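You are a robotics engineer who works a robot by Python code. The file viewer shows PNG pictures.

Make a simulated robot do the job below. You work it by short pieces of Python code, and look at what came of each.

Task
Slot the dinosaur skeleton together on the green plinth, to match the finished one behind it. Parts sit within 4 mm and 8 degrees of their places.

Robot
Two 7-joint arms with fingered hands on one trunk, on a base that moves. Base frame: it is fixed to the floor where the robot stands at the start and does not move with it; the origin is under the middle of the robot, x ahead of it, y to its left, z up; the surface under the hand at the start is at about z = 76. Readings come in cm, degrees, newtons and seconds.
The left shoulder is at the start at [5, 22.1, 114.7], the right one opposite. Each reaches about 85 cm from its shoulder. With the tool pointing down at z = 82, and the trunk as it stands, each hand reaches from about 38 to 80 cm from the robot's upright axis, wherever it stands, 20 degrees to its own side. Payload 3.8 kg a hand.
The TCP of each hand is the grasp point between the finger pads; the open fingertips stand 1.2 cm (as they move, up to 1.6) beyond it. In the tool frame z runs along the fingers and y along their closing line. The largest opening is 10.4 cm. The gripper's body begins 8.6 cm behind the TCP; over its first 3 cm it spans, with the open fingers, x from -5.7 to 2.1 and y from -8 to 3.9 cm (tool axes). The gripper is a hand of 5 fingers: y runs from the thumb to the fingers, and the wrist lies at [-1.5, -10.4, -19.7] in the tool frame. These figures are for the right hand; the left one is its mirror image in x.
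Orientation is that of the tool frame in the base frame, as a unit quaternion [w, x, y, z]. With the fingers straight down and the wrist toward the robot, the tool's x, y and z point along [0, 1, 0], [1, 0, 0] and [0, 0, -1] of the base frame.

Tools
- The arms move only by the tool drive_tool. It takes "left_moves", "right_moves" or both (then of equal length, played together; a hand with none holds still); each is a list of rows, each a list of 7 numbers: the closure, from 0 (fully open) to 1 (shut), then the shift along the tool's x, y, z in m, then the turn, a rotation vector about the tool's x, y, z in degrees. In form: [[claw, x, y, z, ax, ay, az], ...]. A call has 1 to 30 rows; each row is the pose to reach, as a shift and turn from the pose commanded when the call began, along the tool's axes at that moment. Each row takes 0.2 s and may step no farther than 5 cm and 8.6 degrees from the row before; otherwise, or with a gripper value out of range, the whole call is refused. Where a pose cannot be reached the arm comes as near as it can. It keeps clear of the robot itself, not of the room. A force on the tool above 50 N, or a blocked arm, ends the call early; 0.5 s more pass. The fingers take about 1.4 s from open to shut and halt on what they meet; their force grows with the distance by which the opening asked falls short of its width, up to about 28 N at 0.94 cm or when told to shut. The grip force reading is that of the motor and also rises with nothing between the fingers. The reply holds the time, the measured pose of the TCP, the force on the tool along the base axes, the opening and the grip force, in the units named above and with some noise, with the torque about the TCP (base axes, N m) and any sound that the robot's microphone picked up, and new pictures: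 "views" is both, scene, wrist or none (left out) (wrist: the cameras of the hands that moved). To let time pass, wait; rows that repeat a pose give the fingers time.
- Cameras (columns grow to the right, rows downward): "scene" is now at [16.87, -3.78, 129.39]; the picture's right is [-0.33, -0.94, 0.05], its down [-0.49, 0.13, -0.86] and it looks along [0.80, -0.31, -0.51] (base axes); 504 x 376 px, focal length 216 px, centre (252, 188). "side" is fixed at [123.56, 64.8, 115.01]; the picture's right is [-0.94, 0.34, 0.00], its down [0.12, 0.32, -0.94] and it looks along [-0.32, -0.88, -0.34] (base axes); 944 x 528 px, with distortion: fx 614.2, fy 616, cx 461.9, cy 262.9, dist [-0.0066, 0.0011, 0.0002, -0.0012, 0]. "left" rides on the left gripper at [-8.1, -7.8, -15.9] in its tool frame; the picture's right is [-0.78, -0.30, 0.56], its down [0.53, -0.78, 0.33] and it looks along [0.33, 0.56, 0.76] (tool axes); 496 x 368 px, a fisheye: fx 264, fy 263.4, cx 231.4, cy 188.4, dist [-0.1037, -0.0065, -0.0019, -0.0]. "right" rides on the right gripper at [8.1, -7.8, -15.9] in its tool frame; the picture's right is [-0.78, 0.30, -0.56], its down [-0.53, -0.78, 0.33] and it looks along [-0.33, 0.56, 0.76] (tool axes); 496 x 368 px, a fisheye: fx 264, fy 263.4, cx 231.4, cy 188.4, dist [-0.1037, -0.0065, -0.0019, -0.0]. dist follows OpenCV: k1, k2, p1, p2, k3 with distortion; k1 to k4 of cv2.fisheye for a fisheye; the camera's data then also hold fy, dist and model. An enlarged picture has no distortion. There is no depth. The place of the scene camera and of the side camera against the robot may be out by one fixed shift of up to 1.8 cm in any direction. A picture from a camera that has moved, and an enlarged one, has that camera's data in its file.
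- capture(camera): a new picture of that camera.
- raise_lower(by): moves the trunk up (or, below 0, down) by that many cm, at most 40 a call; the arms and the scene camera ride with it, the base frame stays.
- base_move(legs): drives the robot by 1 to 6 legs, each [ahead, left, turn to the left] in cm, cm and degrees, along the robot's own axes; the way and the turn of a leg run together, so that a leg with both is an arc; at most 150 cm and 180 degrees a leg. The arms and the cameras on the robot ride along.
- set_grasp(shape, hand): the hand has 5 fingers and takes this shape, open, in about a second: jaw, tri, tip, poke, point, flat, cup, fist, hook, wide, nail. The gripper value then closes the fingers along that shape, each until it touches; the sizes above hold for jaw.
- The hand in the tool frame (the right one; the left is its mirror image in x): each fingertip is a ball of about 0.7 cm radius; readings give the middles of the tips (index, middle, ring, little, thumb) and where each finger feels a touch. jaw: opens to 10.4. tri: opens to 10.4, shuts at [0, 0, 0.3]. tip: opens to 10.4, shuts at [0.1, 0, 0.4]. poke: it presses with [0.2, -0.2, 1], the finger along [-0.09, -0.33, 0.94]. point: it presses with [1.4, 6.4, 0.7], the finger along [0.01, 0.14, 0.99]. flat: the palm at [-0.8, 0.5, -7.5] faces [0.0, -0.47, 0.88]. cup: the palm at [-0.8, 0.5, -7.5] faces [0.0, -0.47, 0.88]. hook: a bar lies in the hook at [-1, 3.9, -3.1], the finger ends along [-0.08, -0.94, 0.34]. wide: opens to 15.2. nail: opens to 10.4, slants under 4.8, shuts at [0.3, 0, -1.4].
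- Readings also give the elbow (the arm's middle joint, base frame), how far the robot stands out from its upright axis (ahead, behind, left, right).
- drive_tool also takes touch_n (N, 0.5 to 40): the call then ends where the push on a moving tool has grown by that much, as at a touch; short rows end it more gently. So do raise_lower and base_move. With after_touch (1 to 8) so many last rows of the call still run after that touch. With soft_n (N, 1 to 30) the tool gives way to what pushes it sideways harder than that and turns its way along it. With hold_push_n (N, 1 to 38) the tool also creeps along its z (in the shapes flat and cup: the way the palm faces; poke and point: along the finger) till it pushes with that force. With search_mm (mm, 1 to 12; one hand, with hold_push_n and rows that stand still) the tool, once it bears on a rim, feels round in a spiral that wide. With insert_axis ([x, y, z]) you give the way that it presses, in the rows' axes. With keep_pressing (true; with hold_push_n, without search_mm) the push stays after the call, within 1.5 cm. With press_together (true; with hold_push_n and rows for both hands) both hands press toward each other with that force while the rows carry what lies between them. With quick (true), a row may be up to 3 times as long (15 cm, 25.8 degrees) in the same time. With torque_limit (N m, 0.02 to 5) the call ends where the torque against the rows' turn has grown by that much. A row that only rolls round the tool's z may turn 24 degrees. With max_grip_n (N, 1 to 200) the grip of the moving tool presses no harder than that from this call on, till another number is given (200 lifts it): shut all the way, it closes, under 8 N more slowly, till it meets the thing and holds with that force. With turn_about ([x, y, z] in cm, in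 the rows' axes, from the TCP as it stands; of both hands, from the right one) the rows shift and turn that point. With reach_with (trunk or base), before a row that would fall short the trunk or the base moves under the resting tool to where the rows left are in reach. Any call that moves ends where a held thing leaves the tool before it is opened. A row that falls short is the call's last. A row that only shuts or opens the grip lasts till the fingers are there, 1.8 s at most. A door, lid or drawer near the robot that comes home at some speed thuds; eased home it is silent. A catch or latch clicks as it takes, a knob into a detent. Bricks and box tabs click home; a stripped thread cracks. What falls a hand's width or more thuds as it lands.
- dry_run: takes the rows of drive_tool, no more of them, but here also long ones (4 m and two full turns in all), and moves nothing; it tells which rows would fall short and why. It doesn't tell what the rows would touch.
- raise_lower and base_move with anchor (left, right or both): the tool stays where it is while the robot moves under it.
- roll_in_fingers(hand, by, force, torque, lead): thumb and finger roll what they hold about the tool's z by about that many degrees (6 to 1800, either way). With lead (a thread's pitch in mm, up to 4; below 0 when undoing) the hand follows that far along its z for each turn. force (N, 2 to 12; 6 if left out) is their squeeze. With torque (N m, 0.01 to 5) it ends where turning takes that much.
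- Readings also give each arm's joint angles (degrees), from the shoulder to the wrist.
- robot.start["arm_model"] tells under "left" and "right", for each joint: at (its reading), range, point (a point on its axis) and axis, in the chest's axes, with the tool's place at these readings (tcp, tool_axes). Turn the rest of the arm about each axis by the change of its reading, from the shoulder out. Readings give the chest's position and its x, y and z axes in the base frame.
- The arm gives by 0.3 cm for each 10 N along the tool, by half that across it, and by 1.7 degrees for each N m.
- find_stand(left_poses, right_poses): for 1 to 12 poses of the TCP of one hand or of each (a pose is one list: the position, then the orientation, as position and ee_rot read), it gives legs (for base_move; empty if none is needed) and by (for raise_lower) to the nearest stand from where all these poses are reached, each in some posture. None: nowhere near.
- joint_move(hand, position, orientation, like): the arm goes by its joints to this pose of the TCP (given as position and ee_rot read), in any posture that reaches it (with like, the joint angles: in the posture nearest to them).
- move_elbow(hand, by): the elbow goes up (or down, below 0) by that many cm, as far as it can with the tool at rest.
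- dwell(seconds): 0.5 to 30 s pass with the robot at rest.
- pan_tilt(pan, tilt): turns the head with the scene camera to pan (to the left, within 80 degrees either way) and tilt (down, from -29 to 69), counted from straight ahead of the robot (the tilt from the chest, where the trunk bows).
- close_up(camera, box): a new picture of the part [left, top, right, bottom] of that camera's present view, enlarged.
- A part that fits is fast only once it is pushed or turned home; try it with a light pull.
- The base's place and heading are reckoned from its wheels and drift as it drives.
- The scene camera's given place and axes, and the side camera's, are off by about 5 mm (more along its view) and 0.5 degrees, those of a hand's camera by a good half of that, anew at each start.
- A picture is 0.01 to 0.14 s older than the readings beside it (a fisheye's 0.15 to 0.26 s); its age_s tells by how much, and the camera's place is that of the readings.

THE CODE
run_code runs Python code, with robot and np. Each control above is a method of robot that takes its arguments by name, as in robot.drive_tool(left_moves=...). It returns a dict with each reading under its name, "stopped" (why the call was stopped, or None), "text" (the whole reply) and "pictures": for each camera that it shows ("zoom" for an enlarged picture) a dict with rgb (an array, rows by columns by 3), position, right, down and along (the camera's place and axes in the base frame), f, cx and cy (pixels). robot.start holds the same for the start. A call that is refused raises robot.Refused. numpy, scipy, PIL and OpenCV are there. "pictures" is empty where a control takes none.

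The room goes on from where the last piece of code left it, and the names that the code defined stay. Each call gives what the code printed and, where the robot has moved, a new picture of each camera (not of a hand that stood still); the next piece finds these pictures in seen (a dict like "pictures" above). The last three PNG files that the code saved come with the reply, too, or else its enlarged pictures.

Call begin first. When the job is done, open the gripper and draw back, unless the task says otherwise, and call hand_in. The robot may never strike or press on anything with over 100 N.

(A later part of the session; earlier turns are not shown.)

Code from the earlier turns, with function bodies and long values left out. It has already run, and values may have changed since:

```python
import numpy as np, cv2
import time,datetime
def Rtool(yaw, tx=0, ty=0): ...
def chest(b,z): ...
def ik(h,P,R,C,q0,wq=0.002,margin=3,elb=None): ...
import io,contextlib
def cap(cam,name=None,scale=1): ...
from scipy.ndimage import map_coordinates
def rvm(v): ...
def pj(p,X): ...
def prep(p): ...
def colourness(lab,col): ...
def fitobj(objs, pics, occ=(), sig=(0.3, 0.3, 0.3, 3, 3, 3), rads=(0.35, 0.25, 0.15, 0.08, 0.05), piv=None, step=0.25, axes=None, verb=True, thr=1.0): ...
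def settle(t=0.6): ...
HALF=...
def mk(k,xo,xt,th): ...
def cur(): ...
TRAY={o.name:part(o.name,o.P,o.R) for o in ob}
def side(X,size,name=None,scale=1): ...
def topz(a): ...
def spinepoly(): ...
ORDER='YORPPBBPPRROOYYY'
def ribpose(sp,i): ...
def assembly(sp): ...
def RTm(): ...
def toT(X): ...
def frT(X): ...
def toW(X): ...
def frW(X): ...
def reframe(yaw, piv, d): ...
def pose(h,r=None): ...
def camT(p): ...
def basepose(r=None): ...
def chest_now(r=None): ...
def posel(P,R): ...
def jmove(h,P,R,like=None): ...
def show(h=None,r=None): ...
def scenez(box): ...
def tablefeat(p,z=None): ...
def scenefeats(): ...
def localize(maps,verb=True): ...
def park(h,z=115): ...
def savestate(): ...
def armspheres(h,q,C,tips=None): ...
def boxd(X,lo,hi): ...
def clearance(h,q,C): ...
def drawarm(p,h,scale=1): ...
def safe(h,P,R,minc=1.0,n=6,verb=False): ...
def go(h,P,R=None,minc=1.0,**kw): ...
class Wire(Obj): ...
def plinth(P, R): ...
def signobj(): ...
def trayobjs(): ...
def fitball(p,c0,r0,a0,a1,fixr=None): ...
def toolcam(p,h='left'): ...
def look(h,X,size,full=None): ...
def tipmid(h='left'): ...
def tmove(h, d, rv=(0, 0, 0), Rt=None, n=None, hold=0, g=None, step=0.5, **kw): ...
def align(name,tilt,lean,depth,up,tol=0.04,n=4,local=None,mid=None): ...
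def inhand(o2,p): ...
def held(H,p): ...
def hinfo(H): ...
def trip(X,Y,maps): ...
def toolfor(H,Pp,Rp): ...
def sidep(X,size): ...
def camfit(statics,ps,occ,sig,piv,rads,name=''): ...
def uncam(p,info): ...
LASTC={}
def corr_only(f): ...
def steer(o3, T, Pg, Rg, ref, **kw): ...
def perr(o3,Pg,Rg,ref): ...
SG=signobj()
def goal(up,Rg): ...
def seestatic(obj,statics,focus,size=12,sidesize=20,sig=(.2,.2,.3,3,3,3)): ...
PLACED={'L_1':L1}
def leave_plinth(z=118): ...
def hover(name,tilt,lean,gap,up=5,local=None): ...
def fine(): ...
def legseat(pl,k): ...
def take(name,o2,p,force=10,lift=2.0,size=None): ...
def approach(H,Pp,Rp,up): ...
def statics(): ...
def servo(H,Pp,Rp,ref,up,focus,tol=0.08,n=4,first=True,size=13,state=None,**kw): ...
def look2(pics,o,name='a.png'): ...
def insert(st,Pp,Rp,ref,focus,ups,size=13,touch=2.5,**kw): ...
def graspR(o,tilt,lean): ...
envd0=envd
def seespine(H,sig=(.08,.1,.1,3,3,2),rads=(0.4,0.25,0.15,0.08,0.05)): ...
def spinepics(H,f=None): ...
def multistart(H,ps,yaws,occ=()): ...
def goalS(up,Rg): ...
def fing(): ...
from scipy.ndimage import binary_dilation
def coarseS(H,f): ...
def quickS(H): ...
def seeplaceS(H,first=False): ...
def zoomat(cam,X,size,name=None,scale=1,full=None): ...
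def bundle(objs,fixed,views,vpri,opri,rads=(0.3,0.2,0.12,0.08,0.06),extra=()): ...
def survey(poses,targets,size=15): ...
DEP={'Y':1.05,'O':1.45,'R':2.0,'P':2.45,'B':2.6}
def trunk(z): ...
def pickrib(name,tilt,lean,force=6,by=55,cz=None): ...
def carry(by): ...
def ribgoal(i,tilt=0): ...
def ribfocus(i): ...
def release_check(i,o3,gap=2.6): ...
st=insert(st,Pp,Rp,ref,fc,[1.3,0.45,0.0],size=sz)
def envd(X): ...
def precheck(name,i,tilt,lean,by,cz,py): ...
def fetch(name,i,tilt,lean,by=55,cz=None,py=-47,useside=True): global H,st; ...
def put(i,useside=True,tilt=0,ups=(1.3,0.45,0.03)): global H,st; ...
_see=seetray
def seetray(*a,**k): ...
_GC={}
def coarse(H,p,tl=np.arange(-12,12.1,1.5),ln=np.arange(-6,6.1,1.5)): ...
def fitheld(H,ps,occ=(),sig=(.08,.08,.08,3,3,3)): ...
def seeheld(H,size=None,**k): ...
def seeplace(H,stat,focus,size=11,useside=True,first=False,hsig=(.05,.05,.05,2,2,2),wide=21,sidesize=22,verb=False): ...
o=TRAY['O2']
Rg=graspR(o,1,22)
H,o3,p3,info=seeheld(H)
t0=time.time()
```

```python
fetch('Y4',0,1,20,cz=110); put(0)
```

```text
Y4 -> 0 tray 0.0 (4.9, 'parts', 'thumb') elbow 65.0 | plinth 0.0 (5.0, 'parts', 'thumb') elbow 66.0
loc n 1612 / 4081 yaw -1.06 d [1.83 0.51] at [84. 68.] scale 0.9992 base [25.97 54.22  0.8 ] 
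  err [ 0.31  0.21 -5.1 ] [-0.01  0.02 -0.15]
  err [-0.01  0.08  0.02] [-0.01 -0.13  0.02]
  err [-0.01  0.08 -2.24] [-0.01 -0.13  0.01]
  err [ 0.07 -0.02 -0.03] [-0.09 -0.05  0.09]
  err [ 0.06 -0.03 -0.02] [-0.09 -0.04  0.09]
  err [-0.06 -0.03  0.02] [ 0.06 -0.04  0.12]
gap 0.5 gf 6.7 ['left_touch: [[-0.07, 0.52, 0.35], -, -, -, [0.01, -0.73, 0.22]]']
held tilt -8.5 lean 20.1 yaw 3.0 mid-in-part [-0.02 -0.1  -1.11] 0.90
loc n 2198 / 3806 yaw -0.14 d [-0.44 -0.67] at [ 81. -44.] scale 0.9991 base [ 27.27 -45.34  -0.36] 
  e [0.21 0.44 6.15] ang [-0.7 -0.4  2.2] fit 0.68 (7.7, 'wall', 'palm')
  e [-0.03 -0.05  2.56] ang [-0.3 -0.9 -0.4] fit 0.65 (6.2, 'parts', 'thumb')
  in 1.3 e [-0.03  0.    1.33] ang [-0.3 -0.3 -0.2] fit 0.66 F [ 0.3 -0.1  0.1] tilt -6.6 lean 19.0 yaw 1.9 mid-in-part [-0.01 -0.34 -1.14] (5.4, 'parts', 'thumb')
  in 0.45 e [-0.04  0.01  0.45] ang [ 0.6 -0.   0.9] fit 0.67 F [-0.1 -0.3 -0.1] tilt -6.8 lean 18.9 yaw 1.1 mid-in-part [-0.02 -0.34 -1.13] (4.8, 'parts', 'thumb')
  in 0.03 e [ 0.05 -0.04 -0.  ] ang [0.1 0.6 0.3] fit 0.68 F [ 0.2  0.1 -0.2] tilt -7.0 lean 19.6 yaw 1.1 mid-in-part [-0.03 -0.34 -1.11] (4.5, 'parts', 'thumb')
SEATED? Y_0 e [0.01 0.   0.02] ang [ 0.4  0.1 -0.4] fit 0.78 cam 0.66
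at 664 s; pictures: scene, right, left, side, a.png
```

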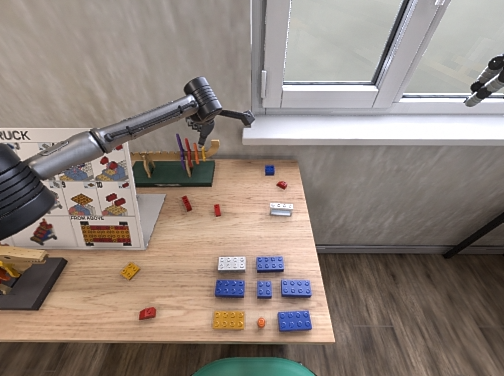

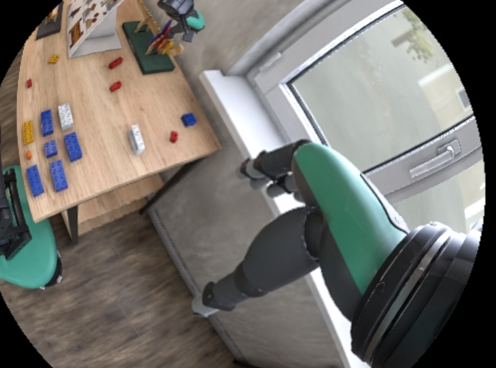

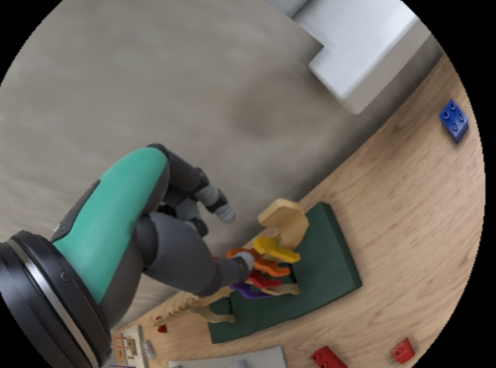

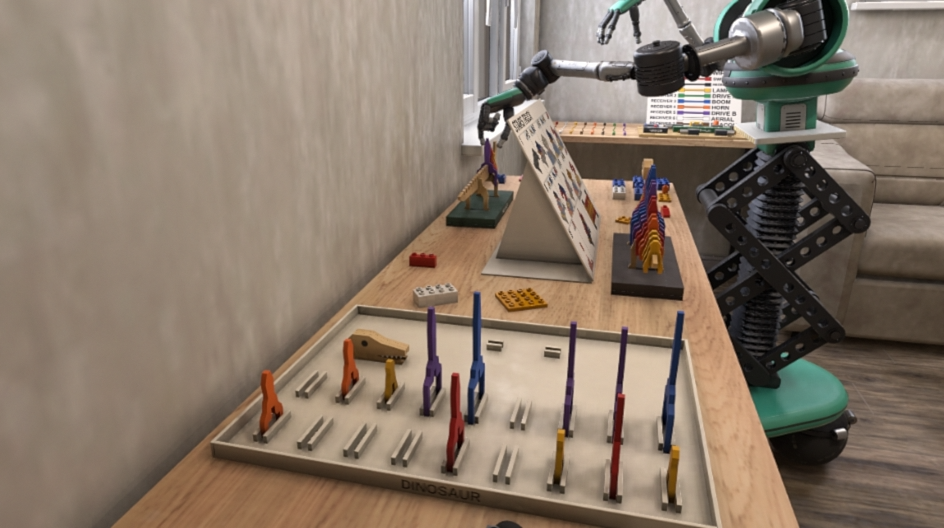

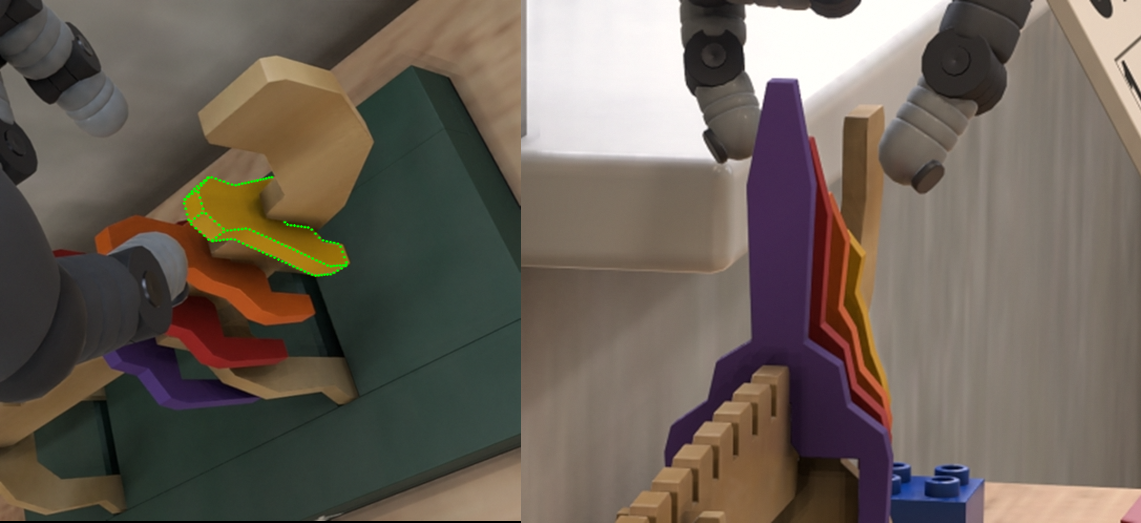

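```python
import inspect
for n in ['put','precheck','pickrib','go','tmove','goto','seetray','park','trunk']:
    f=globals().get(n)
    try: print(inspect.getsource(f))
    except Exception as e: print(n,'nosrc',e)
import subprocess
print(subprocess.run("grep -n -A12 'def perr\\|def steer\\|def Rtool\\|def clearance' lib*.py | head -120",shell=True,capture_output=True,text=True).stdout)
```

```text
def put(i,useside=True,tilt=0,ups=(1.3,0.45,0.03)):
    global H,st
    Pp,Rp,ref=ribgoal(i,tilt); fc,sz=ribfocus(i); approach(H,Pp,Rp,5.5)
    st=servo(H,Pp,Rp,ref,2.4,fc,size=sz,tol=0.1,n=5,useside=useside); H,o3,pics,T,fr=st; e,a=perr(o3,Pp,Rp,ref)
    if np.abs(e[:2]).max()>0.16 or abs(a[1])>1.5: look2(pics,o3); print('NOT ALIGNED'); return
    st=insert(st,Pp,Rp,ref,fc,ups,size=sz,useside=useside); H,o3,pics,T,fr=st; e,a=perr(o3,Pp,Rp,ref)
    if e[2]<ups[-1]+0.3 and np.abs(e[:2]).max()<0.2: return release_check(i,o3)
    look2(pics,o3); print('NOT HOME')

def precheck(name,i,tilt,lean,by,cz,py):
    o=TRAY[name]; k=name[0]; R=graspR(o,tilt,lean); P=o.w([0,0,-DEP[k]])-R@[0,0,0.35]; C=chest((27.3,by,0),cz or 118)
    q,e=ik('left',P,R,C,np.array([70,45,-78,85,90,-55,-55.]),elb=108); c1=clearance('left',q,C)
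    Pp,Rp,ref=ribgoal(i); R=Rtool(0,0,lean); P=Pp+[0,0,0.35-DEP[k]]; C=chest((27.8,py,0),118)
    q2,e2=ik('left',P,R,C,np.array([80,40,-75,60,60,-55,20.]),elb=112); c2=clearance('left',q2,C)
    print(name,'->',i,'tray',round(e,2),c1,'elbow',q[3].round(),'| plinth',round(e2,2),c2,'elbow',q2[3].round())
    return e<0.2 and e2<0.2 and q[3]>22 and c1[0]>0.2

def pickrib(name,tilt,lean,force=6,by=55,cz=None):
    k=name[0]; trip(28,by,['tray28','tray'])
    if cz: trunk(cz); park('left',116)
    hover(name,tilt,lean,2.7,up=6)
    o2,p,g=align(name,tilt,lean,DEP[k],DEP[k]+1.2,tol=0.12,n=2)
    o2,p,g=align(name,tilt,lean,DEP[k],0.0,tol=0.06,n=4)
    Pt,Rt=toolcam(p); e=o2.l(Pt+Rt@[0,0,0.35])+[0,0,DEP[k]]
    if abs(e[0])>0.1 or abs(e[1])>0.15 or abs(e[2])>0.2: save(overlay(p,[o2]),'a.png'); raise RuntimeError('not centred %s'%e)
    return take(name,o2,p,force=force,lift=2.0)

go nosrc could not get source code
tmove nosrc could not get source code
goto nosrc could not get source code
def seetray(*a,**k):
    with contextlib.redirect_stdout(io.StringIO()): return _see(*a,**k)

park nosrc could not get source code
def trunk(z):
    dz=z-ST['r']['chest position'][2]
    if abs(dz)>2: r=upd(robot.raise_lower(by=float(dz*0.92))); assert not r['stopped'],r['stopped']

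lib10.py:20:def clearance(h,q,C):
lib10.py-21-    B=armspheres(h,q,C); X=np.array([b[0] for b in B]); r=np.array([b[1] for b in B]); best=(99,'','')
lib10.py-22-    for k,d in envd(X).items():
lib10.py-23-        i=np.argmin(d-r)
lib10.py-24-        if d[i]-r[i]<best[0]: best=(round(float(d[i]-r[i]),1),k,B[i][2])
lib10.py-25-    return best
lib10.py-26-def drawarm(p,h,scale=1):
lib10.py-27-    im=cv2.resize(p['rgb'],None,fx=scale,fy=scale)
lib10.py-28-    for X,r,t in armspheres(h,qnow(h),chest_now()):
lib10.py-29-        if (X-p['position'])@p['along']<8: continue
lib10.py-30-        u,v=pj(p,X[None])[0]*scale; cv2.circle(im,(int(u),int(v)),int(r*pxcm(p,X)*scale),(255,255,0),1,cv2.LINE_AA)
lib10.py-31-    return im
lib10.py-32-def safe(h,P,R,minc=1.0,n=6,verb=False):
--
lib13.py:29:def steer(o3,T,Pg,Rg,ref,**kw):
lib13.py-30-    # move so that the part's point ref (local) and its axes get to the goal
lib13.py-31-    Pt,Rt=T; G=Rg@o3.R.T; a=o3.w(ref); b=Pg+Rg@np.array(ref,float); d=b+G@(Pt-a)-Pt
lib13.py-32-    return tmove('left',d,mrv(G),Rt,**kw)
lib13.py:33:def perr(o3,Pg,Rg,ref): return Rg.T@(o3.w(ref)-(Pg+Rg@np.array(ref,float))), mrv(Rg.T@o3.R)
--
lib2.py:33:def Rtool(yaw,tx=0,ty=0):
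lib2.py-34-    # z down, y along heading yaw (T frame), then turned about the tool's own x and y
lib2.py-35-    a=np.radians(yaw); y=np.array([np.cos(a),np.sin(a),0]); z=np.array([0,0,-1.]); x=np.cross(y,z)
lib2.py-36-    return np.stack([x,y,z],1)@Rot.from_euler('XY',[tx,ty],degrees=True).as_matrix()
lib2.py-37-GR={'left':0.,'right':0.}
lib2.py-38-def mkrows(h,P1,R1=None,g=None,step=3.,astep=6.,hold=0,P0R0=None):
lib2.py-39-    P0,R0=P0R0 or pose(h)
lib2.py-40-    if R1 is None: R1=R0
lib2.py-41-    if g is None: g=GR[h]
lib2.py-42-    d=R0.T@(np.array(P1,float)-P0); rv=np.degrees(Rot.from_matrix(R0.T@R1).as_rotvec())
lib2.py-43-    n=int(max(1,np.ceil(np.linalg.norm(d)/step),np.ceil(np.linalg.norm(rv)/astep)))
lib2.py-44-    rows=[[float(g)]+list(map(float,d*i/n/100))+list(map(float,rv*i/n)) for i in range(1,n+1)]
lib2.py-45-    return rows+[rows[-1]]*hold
at 664 s; pictures: none, as the robot has not moved
```

```python
fetch('P3',4,2,11,cz=110); put(4)
```

```text
P3 -> 4 tray 0.0 (3.3, 'parts', 'thumb') elbow 91.0 | plinth 0.0 (3.7, 'parts', 'thumb') elbow 72.0
loc n 1946 / 3998 yaw -0.65 d [ 1.2  -0.06] at [83. 63.] scale 0.9994 base [26.8  54.66  0.09] 
  err [ 0.16  0.04 -5.02] [0.01 0.25 0.17]
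  err [ 0.08  0.04 -0.01] [-0.01  0.37  0.18]
  err [ 0.09  0.03 -3.7 ] [-0.01  0.37  0.17]
  err [-0.07 -0.02 -0.04] [-0.08 -0.2  -0.29]
  err [0.02 0.01 0.04] [ 0.26 -0.21 -0.  ]
gap 1.0 gf 6.2 ['left_touch: [[-0.05, 0.7, 0.42], -, -, -, [0.02, -0.81, 0.31]]']
held tilt -0.8 lean 11.7 yaw 2.2 mid-in-part [-0.01 -0.11 -2.51] 0.94
loc n 2322 / 3906 yaw -0.17 d [-0.93 -0.08] at [ 82. -45.] scale 0.9993 base [ 28.53 -45.43  -0.14] 
  e [0.03 0.1  5.88] ang [-0.3 -0.7  1.9] fit 0.70 (6.7, 'wall', 'palm')
  e [ 0.04 -0.01  2.48] ang [ 0.  -0.5 -0. ] fit 0.71 (5.1, 'parts', 'thumb')
  in 1.3 e [-0.    0.05  1.33] ang [ 0.   0.1 -0.1] fit 0.70 F [-0.1 -0.1 -0.3] tilt -0.4 lean 11.1 yaw 0.9 mid-in-part [ 0.01 -0.23 -2.5 ] (4.2, 'parts', 'thumb')
  in 0.45 e [-0.05  0.    0.4 ] ang [ 0.  -0.  -0.1] fit 0.71 F [-0.2 -0.3  0.4] tilt -0.5 lean 11.0 yaw 0.9 mid-in-part [ 0.02 -0.26 -2.46] (3.4, 'parts', 'thumb')
  in 0.03 e [-0.01 -0.02  0.09] ang [ 0.1  0.5 -0.6] fit 0.72 F [ 0.1 -0.2 -0.3] tilt -0.6 lean 11.6 yaw 1.3 mid-in-part [-0.01 -0.23 -2.5 ] (3.1, 'parts', 'thumb')
SEATED? P_4 e [-0.02 -0.   -0.01] ang [ 0.1  0.1 -0.2] fit 0.94 cam 0.70
at 731 s; pictures: scene, left, side, a.png
```

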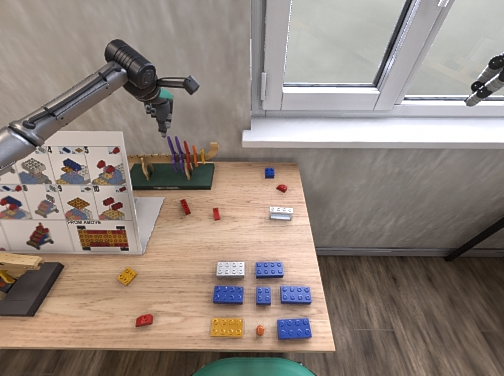

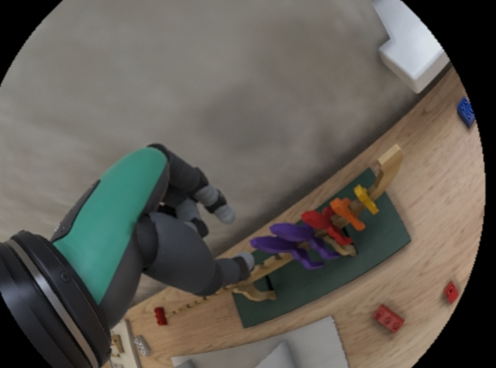

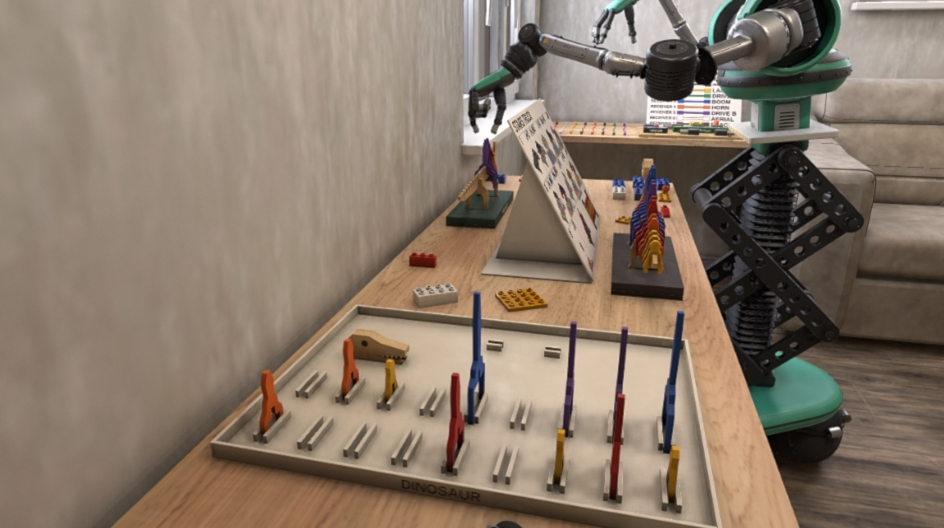

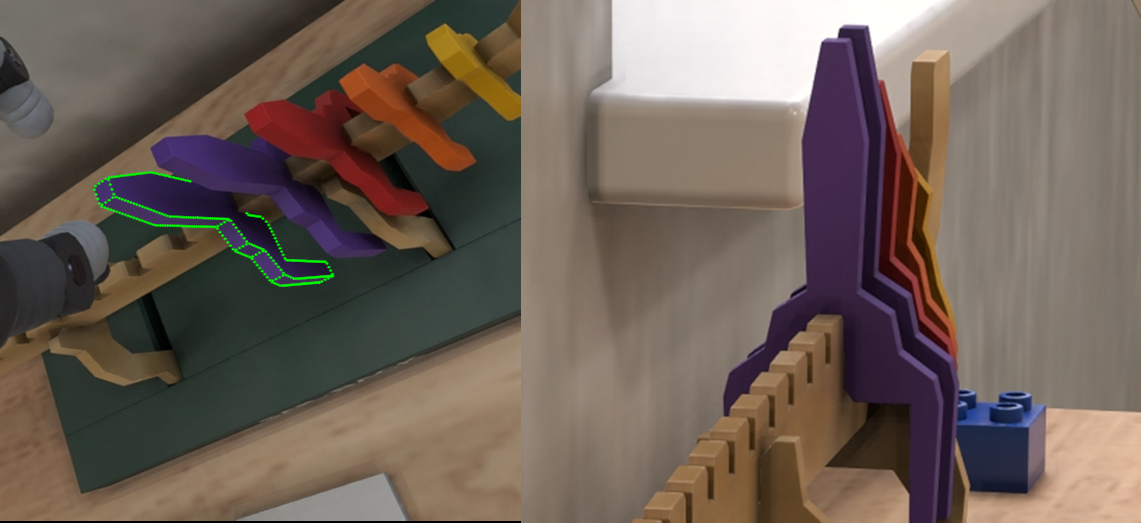

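```python
for nm,i in (('B1',5),('B2',5),('B2',6),('B1',6)):
    for lean in (0,3,6):
        for cz in (None,110):
            print(lean,cz,end=' '); precheck(nm,i,2,lean,55,cz,-47)
```

```text
0 None B1 -> 5 tray 0.0 (3.6, 'parts', 'thumb') elbow 131.0 | plinth 0.0 (3.9, 'sign', 'flange') elbow 71.0
0 110 B1 -> 5 tray 0.0 (3.6, 'parts', 'thumb') elbow 139.0 | plinth 0.0 (3.9, 'sign', 'flange') elbow 71.0
3 None B1 -> 5 tray 0.0 (3.6, 'parts', 'thumb') elbow 133.0 | plinth 0.0 (3.9, 'sign', 'flange') elbow 72.0
3 110 B1 -> 5 tray 0.18 (3.6, 'parts', 'thumb') elbow 141.0 | plinth 0.0 (3.9, 'sign', 'flange') elbow 72.0
6 None B1 -> 5 tray 0.0 (3.6, 'parts', 'thumb') elbow 135.0 | plinth 0.0 (4.0, 'sign', 'flange') elbow 72.0
6 110 B1 -> 5 tray 1.01 (3.6, 'parts', 'thumb') elbow 141.0 | plinth 0.0 (4.0, 'sign', 'flange') elbow 72.0
0 None B2 -> 5 tray 0.0 (3.6, 'parts', 'thumb') elbow 84.0 | plinth 0.0 (3.9, 'sign', 'flange') elbow 71.0
0 110 B2 -> 5 tray 0.0 (3.6, 'parts', 'thumb') elbow 94.0 | plinth 0.0 (3.9, 'sign', 'flange') elbow 71.0
3 None B2 -> 5 tray 0.0 (3.6, 'parts', 'thumb') elbow 87.0 | plinth 0.0 (3.9, 'sign', 'flange') elbow 72.0
3 110 B2 -> 5 tray 0.0 (3.6, 'parts', 'thumb') elbow 97.0 | plinth 0.0 (3.9, 'sign', 'flange') elbow 72.0
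6 None B2 -> 5 tray 0.0 (3.6, 'parts', 'thumb') elbow 90.0 | plinth 0.0 (4.0, 'sign', 'flange') elbow 72.0
6 110 B2 -> 5 tray 0.0 (3.6, 'parts', 'thumb') elbow 100.0 | plinth 0.0 (4.0, 'sign', 'flange') elbow 72.0
0 None B2 -> 6 tray 0.0 (3.6, 'parts', 'thumb') elbow 84.0 | plinth 0.0 (3.8, 'sign', 'flange') elbow 70.0
0 110 B2 -> 6 tray 0.0 (3.6, 'parts', 'thumb') elbow 94.0 | plinth 0.0 (3.8, 'sign', 'flange') elbow 70.0
3 None B2 -> 6 tray 0.0 (3.6, 'parts', 'thumb') elbow 87.0 | plinth 0.0 (3.9, 'sign', 'flange') elbow 71.0
3 110 B2 -> 6 tray 0.0 (3.6, 'parts', 'thumb') elbow 97.0 | plinth 0.0 (3.9, 'sign', 'flange') elbow 71.0
6 None B2 -> 6 tray 0.0 (3.6, 'parts', 'thumb') elbow 90.0 | plinth 0.0 (3.9, 'sign', 'flange') elbow 71.0
6 110 B2 -> 6 tray 0.0 (3.6, 'parts', 'thumb') elbow 100.0 | plinth 0.0 (3.9, 'sign', 'flange') elbow 71.0
0 None B1 -> 6 tray 0.0 (3.6, 'parts', 'thumb') elbow 131.0 | plinth 0.0 (3.8, 'sign', 'flange') elbow 70.0
0 110 B1 -> 6 tray 0.0 (3.6, 'parts', 'thumb') elbow 139.0 | plinth 0.0 (3.8, 'sign', 'flange') elbow 70.0
3 None B1 -> 6 tray 0.0 (3.6, 'parts', 'thumb') elbow 133.0 | plinth 0.0 (3.9, 'sign', 'flange') elbow 71.0
3 110 B1 -> 6 tray 0.18 (3.6, 'parts', 'thumb') elbow 141.0 | plinth 0.0 (3.9, 'sign', 'flange') elbow 71.0
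6 None B1 -> 6 tray 0.0 (3.6, 'parts', 'thumb') elbow 135.0 | plinth 0.0 (3.9, 'sign', 'flange') elbow 71.0
6 110 B1 -> 6 tray 1.01 (3.6, 'parts', 'thumb') elbow 141.0 | plinth 0.0 (3.9, 'sign', 'flange') elbow 71.0
at 731 s; pictures: none, as the robot has not moved
```

```python
fetch('B2',5,2,3); put(5)
```

```text
B2 -> 5 tray 0.0 (3.6, 'parts', 'thumb') elbow 87.0 | plinth 0.0 (3.9, 'sign', 'flange') elbow 72.0
loc n 1724 / 3944 yaw -0.68 d [1.1  0.82] at [84. 66.] scale 0.9990 base [27.25 53.38  0.24] 
  err [ 0.06 -0.15 -4.85] [0.09 0.16 0.02]
  err [ 0.07 -0.07 -0.04] [0.15 0.04 0.  ]
  err [ 0.07 -0.07 -3.85] [0.15 0.04 0.04]
  err [-0.06 -0.02 -0.02] [-0.38  0.08  0.03]
  err [ 0.03 -0.02  0.01] [0.06 0.09 0.02]
gap 1.13 gf 6.2 ['left_touch: [[-0.09, 0.81, 0.49], -, -, -, [-0.01, -0.74, 0.37]]']
held tilt 0.1 lean 3.6 yaw 0.4 mid-in-part [-0.02 -0.   -2.6 ] 0.89
loc n 2253 / 3820 yaw 0.05 d [-0.13 -0.19] at [ 81. -45.] scale 0.9999 base [ 27.84 -45.98  -0.32] 
  e [-0.03  0.47  5.89] ang [ 2.7 -0.1  2. ] fit 0.64 (6.8, 'wall', 'palm')
  e [-0.07 -0.01  2.46] ang [-0.6 -0.  -2.8] fit 0.66 (4.6, 'sign', 'flange')
  e [ 0.03 -0.07  2.43] ang [-0.1  0.   0. ] fit 0.66 (4.7, 'sign', 'flange')
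  in 1.3 e [ 0.01 -0.01  1.27] ang [-0.1  0.1 -0.1] fit 0.68 F [-0.1  0.3  0. ] tilt -1.7 lean 4.0 yaw 1.3 mid-in-part [ 0.03 -0.05 -2.48] (4.0, 'sign', 'flange')
  in 0.45 e [0.   0.01 0.49] ang [ 0.3  0.3 -0. ] fit 0.68 F [ 0.2 -0.1 -0.2] tilt -1.7 lean 4.2 yaw 1.2 mid-in-part [ 0.04 -0.05 -2.5 ] (3.7, 'sign', 'flange')
  in 0.03 e [-0.03  0.03  0.02] ang [-0.1 -0.3 -0.1] fit 0.69 F [-0.3 -0.4 -0. ] tilt -1.7 lean 4.1 yaw 1.3 mid-in-part [ 0.03 -0.04 -2.5 ] (3.2, 'sign', 'flange')
SEATED? B_5 e [-0.02  0.    0.01] ang [ 0.1 -0.1  0.2] fit 0.90 cam 0.66
at 792 s; pictures: scene, right, left, side, a.png
```

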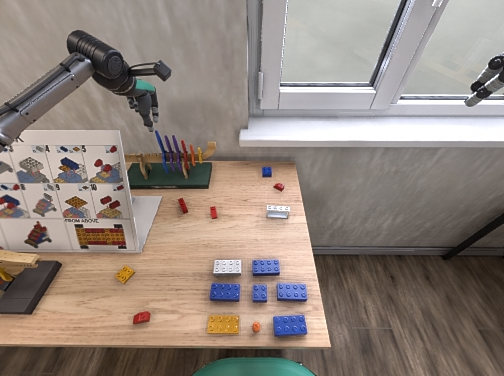

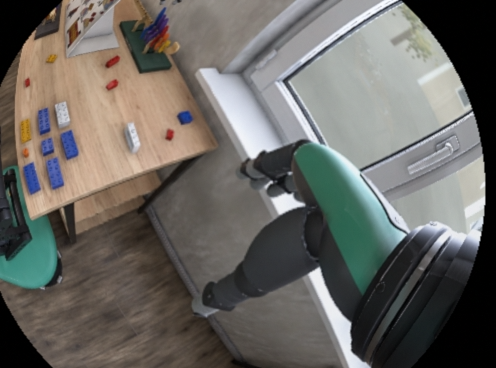

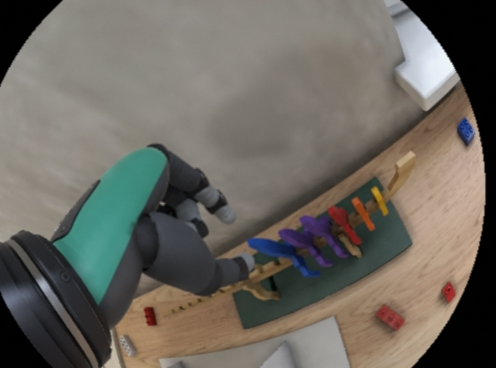

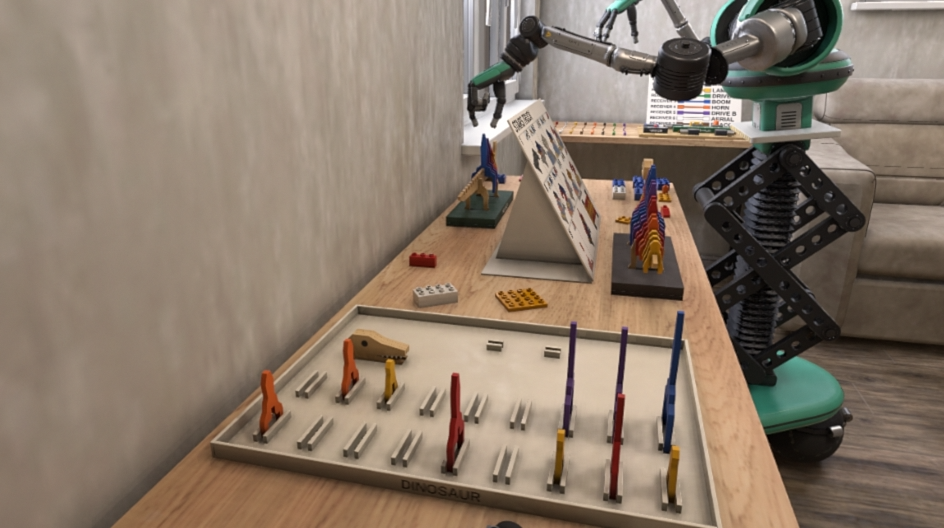

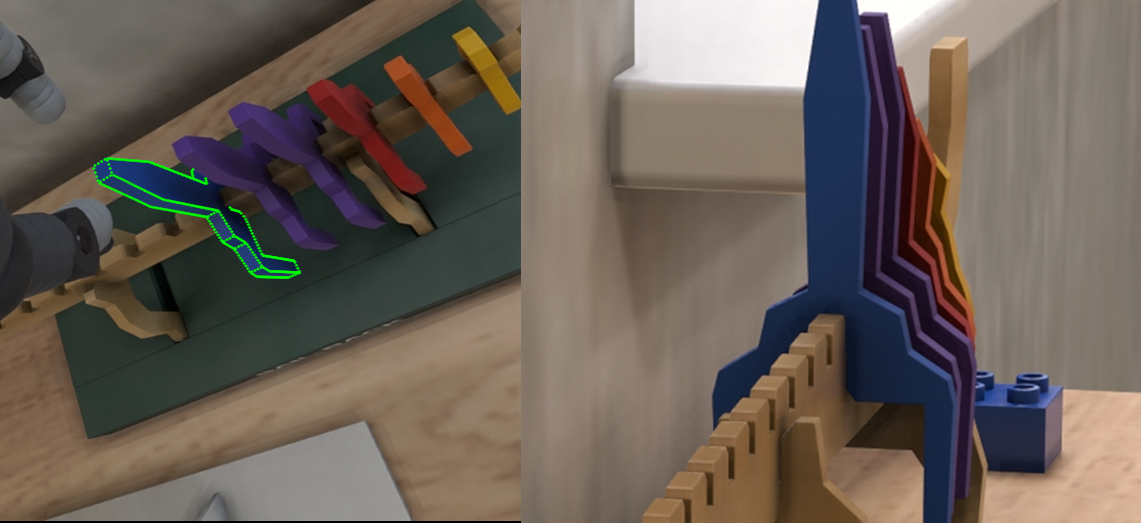

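```python
fetch('B1',6,2,3,py=-48); put(6)
```

```text
B1 -> 6 tray 0.0 (3.6, 'parts', 'thumb') elbow 133.0 | plinth 0.0 (3.8, 'parts', 'thumb') elbow 70.0
loc n 1729 / 3868 yaw -0.84 d [0.42 0.44] at [84. 67.] scale 0.9989 base [26.92 53.65  0.32] 
  err [-0.17 -0.12 -4.7 ] [ 0.21 -0.21  0.14]
  err [ 0.03  0.06 -0.13] [-0.1   0.1  -0.18]
  err [ 0.03  0.06 -3.95] [-0.1   0.1  -0.17]
  err [0.02 0.11 0.02] [-0.13 -0.05 -0.12]
  err [ 0.   -0.1   0.03] [-0.08 -0.03 -0.15]
  err [-0.02  0.06 -0.02] [0.15 0.08 0.19]
gap 0.51 gf 6.1 ['left_touch: [[-0.07, 0.65, 0.64], -, -, -, [0.01, -0.86, 0.44]]']
held tilt -0.3 lean 3.0 yaw 0.7 mid-in-part [ 0.01 -0.12 -2.49] 0.88
loc n 2256 / 3714 yaw 0.03 d [-0.22 -1.37] at [ 82. -44.] scale 0.9993 base [ 28.42 -46.89   0.29] 
  e [-0.17  0.15  5.78] ang [0.4 0.4 0.6] fit 0.63 (6.7, 'wall', 'palm')
  e [-0.01 -0.02  2.41] ang [0. 0. 0.] fit 0.65 (5.1, 'sign', 'flange')
  in 1.3 e [ 0.02 -0.02  1.36] ang [ 0.2  0.  -0. ] fit 0.67 F [ 0.1 -0.3  0.1] tilt -0.8 lean 3.4 yaw 0.1 mid-in-part [ 0.04 -0.18 -2.46] (4.4, 'sign', 'flange')
  in 0.45 e [-0.    0.04  0.41] ang [-0.6  0.1  0. ] fit 0.67 F [ 0.   0.2 -0.2] tilt 0.0 lean 3.5 yaw 0.1 mid-in-part [ 0.05 -0.2  -2.47] (3.7, 'parts', 'thumb')
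  in 0.03 e [-0.    0.03  0.07] ang [ 0.6  0.1 -0.1] fit 0.66 F [ 0.2  0.1 -0.3] tilt -0.7 lean 4.0 yaw 0.2 mid-in-part [ 0.05 -0.19 -2.45] (3.4, 'parts', 'thumb')
SEATED? B_6 e [-0.02  0.02  0.01] ang [ 0.1 -0.  -0.7] fit 0.93 cam 0.62
at 853 s; pictures: scene, right, left, side, a.png
```

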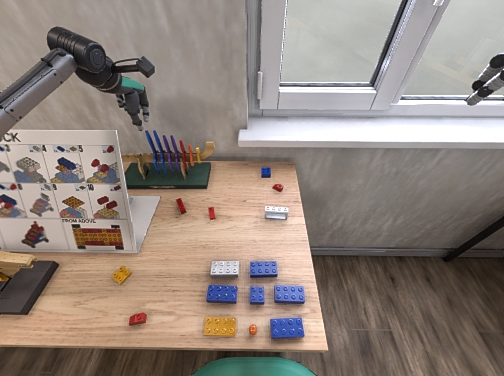

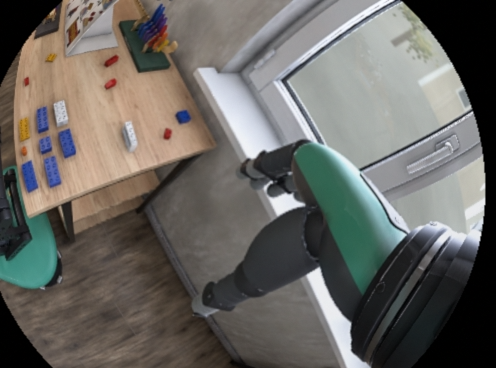

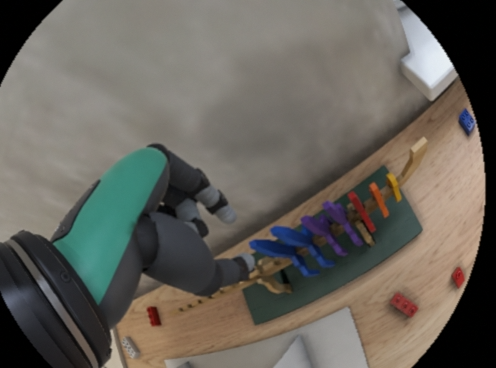

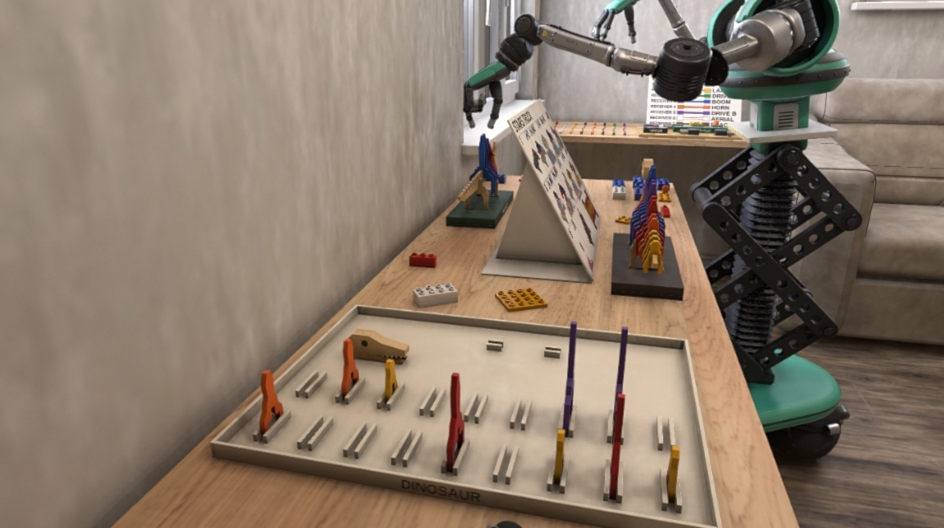

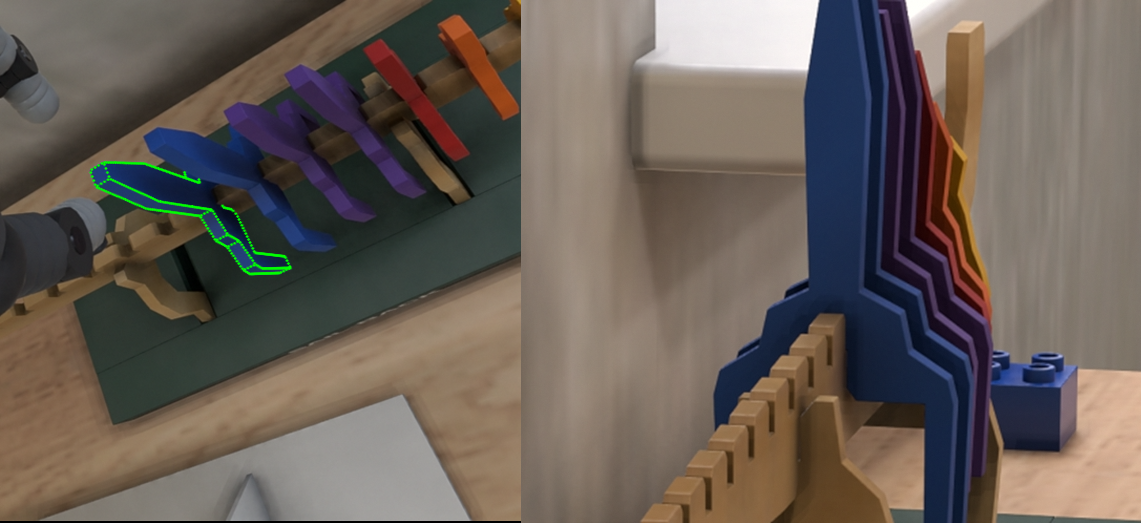

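```python
for i in range(16):
    Pp,Rp=ribpose(PLACED['S'],i); k=ORDER[i]; print(i,k,Pp.round(2),'grasp z',round(Pp[2]-DEP[k],2))
for k in HALF: print(k,HALF[k])
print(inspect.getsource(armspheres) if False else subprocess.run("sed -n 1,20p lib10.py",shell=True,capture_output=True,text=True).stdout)
for nm,i in (('P1',7),('P2',7),('P1',8),('P2',8)):
    for lean in (0,4):
        for py in (-47,-50):
            print(lean,py,end=' '); precheck(nm,i,2,lean,55,None,py)
```

```text
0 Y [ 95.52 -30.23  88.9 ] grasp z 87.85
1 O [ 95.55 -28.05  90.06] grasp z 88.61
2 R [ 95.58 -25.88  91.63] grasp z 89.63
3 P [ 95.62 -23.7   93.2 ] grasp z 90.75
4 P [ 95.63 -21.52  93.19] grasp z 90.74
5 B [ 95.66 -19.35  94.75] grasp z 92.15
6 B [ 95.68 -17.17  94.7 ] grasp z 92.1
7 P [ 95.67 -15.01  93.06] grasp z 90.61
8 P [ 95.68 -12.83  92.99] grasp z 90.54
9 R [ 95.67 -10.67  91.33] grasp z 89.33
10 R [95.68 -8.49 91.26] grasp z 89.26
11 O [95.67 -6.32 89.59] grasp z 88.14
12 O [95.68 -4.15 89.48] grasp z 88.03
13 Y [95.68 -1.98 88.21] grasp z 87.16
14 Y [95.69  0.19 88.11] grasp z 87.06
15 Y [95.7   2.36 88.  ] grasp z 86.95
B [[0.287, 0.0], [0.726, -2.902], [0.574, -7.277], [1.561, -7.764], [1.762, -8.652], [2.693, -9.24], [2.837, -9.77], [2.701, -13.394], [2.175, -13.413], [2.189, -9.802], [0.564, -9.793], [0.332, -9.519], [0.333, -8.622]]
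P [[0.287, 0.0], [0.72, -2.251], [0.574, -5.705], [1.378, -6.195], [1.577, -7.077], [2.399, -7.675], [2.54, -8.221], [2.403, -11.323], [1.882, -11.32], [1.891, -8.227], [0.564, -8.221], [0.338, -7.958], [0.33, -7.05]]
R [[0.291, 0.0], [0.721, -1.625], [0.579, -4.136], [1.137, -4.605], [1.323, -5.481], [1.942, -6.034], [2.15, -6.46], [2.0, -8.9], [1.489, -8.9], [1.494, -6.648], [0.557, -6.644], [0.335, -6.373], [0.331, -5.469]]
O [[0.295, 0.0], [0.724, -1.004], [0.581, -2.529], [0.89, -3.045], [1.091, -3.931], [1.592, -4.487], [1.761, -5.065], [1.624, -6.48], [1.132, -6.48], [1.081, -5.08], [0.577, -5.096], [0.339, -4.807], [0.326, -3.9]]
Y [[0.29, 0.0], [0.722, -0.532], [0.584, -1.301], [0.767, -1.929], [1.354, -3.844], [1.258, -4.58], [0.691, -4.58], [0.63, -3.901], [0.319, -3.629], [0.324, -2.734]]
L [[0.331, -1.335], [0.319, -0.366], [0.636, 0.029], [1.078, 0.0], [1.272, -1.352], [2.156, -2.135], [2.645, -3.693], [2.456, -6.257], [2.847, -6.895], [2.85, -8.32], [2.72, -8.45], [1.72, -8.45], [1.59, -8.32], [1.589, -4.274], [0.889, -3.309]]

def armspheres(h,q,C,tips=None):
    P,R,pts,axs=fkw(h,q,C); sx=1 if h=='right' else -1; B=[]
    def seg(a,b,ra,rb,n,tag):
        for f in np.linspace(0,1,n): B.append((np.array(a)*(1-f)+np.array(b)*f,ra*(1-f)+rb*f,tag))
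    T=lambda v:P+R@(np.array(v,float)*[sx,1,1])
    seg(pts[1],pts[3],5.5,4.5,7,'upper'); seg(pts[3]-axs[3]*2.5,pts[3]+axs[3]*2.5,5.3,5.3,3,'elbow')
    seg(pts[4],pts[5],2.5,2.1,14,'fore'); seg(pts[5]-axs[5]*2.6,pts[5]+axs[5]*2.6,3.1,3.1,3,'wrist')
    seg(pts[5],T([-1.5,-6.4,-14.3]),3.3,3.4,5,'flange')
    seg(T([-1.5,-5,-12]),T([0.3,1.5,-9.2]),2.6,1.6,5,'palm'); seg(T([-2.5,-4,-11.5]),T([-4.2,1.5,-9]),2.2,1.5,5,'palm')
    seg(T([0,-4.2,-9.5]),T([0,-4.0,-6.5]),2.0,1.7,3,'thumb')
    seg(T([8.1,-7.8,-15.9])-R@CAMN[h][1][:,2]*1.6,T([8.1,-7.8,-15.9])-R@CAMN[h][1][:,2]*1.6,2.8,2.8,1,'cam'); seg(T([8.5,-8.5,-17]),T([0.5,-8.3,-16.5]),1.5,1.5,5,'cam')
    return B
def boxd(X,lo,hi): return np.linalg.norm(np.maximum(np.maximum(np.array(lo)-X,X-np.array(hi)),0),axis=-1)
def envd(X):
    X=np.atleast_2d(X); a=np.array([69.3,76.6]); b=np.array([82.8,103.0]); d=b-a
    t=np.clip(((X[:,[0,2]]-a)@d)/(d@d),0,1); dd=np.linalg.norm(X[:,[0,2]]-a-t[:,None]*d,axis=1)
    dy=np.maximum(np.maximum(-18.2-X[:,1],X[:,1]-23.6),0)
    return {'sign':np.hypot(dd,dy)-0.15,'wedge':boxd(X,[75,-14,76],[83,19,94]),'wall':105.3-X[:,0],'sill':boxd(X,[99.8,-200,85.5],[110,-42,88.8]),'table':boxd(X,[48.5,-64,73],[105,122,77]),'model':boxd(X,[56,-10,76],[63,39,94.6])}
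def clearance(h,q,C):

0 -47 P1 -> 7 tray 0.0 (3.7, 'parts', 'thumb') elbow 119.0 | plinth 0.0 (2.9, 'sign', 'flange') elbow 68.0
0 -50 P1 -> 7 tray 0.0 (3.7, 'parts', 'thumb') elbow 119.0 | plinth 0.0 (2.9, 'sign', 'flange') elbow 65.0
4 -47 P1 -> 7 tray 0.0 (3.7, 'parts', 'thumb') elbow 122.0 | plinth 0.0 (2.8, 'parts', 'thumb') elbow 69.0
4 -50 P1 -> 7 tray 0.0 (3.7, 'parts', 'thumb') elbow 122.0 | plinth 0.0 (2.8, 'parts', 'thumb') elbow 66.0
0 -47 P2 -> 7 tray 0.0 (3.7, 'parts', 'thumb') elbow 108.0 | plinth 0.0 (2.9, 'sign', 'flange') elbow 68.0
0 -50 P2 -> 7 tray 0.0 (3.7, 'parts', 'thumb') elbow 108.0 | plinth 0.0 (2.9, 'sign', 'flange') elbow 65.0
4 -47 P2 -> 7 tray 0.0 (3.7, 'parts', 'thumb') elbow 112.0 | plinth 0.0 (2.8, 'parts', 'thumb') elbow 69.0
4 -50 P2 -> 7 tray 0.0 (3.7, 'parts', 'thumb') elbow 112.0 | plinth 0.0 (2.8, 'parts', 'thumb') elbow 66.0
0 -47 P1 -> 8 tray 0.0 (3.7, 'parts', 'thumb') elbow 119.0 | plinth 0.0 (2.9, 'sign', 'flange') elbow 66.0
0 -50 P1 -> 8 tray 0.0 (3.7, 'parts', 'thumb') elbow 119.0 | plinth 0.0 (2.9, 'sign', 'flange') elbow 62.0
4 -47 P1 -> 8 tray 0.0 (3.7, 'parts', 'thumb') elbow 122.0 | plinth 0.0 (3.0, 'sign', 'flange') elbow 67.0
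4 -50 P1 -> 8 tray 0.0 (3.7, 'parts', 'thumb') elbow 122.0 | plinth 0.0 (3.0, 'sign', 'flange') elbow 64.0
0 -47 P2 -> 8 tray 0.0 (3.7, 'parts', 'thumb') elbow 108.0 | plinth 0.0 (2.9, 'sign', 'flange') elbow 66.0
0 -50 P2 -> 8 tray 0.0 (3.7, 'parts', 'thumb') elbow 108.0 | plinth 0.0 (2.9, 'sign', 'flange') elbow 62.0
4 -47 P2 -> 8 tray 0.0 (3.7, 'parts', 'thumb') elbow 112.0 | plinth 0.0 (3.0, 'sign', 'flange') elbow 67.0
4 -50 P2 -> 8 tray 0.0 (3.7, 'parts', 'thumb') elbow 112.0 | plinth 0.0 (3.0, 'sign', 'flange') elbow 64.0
at 853 s; pictures: none, as the robot has not moved
```

```python
fetch('P2',7,2,2,py=-48); put(7)
```

```text
P2 -> 7 tray 0.0 (3.7, 'parts', 'thumb') elbow 110.0 | plinth 0.0 (2.9, 'parts', 'thumb') elbow 67.0
loc n 2083 / 3644 yaw -0.87 d [ 1.01 -0.18] at [84. 53.] scale 0.9983 base [28.16 54.04 -0.54] 
  err [-0.17 -0.12 -5.05] [-0.21 -0.18  0.48]
  err [-0.05 -0.01 -0.02] [ 0.37  0.24 -0.05]
  err [-0.04 -0.01 -3.7 ] [ 0.37  0.24 -0.02]
  err [ 0.05  0.02 -0.06] [-0.29 -0.18 -0.04]
  err [-0.03 -0.04  0.03] [ 0.07  0.12 -0.06]
gap 0.88 gf 6.2 ['left_touch: [[-0.06, 0.72, 0.45], -, -, -, [-0.06, -0.84, 0.31]]']
held tilt -1.0 lean 3.1 yaw 1.1 mid-in-part [ 0.11 -0.09 -2.55] 0.90
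loc n 2244 / 3687 yaw -0.16 d [ 0.4  -1.34] at [ 81. -45.] scale 0.9991 base [ 28.75 -45.81  -0.38] 
  e [-0.1   0.15  6.08] ang [0.8 0.3 2.4] fit 0.64 (6.2, 'model', 'elbow')
  e [ 0.06 -0.14  2.42] ang [-1.5 -0.2 -1.6] fit 0.63 (3.8, 'sign', 'flange')
  e [ 0.04 -0.02  2.35] ang [ 0.2 -0.1 -0.4] fit 0.64 (3.9, 'parts', 'thumb')
  in 1.3 e [0.02 0.02 1.31] ang [-0.3 -0.1  0.2] fit 0.63 F [ 0.1  0.1 -0.4] tilt -0.2 lean 3.2 yaw 0.5 mid-in-part [ 0.1  -0.1  -2.54] (3.2, 'parts', 'thumb')
  in 0.45 e [-0.03  0.01  0.48] ang [ 0.3 -0.  -0.6] fit 0.64 F [-0.2 -0.  -0.2] tilt -0.3 lean 3.0 yaw 1.0 mid-in-part [ 0.08 -0.09 -2.53] (2.5, 'parts', 'thumb')
  in 0.03 e [-0.02  0.03  0.09] ang [0.1 0.4 0.1] fit 0.65 F [ 0.2  0.1 -0.1] tilt -0.1 lean 3.5 yaw 0.8 mid-in-part [ 0.11 -0.1  -2.55] (2.4, 'parts', 'thumb')
SEATED? P_7 e [-0.03  0.03  0.02] ang [0.1 0.1 0.4] fit 0.93 cam 0.62
at 916 s; pictures: scene, right, left, side, a.png
```

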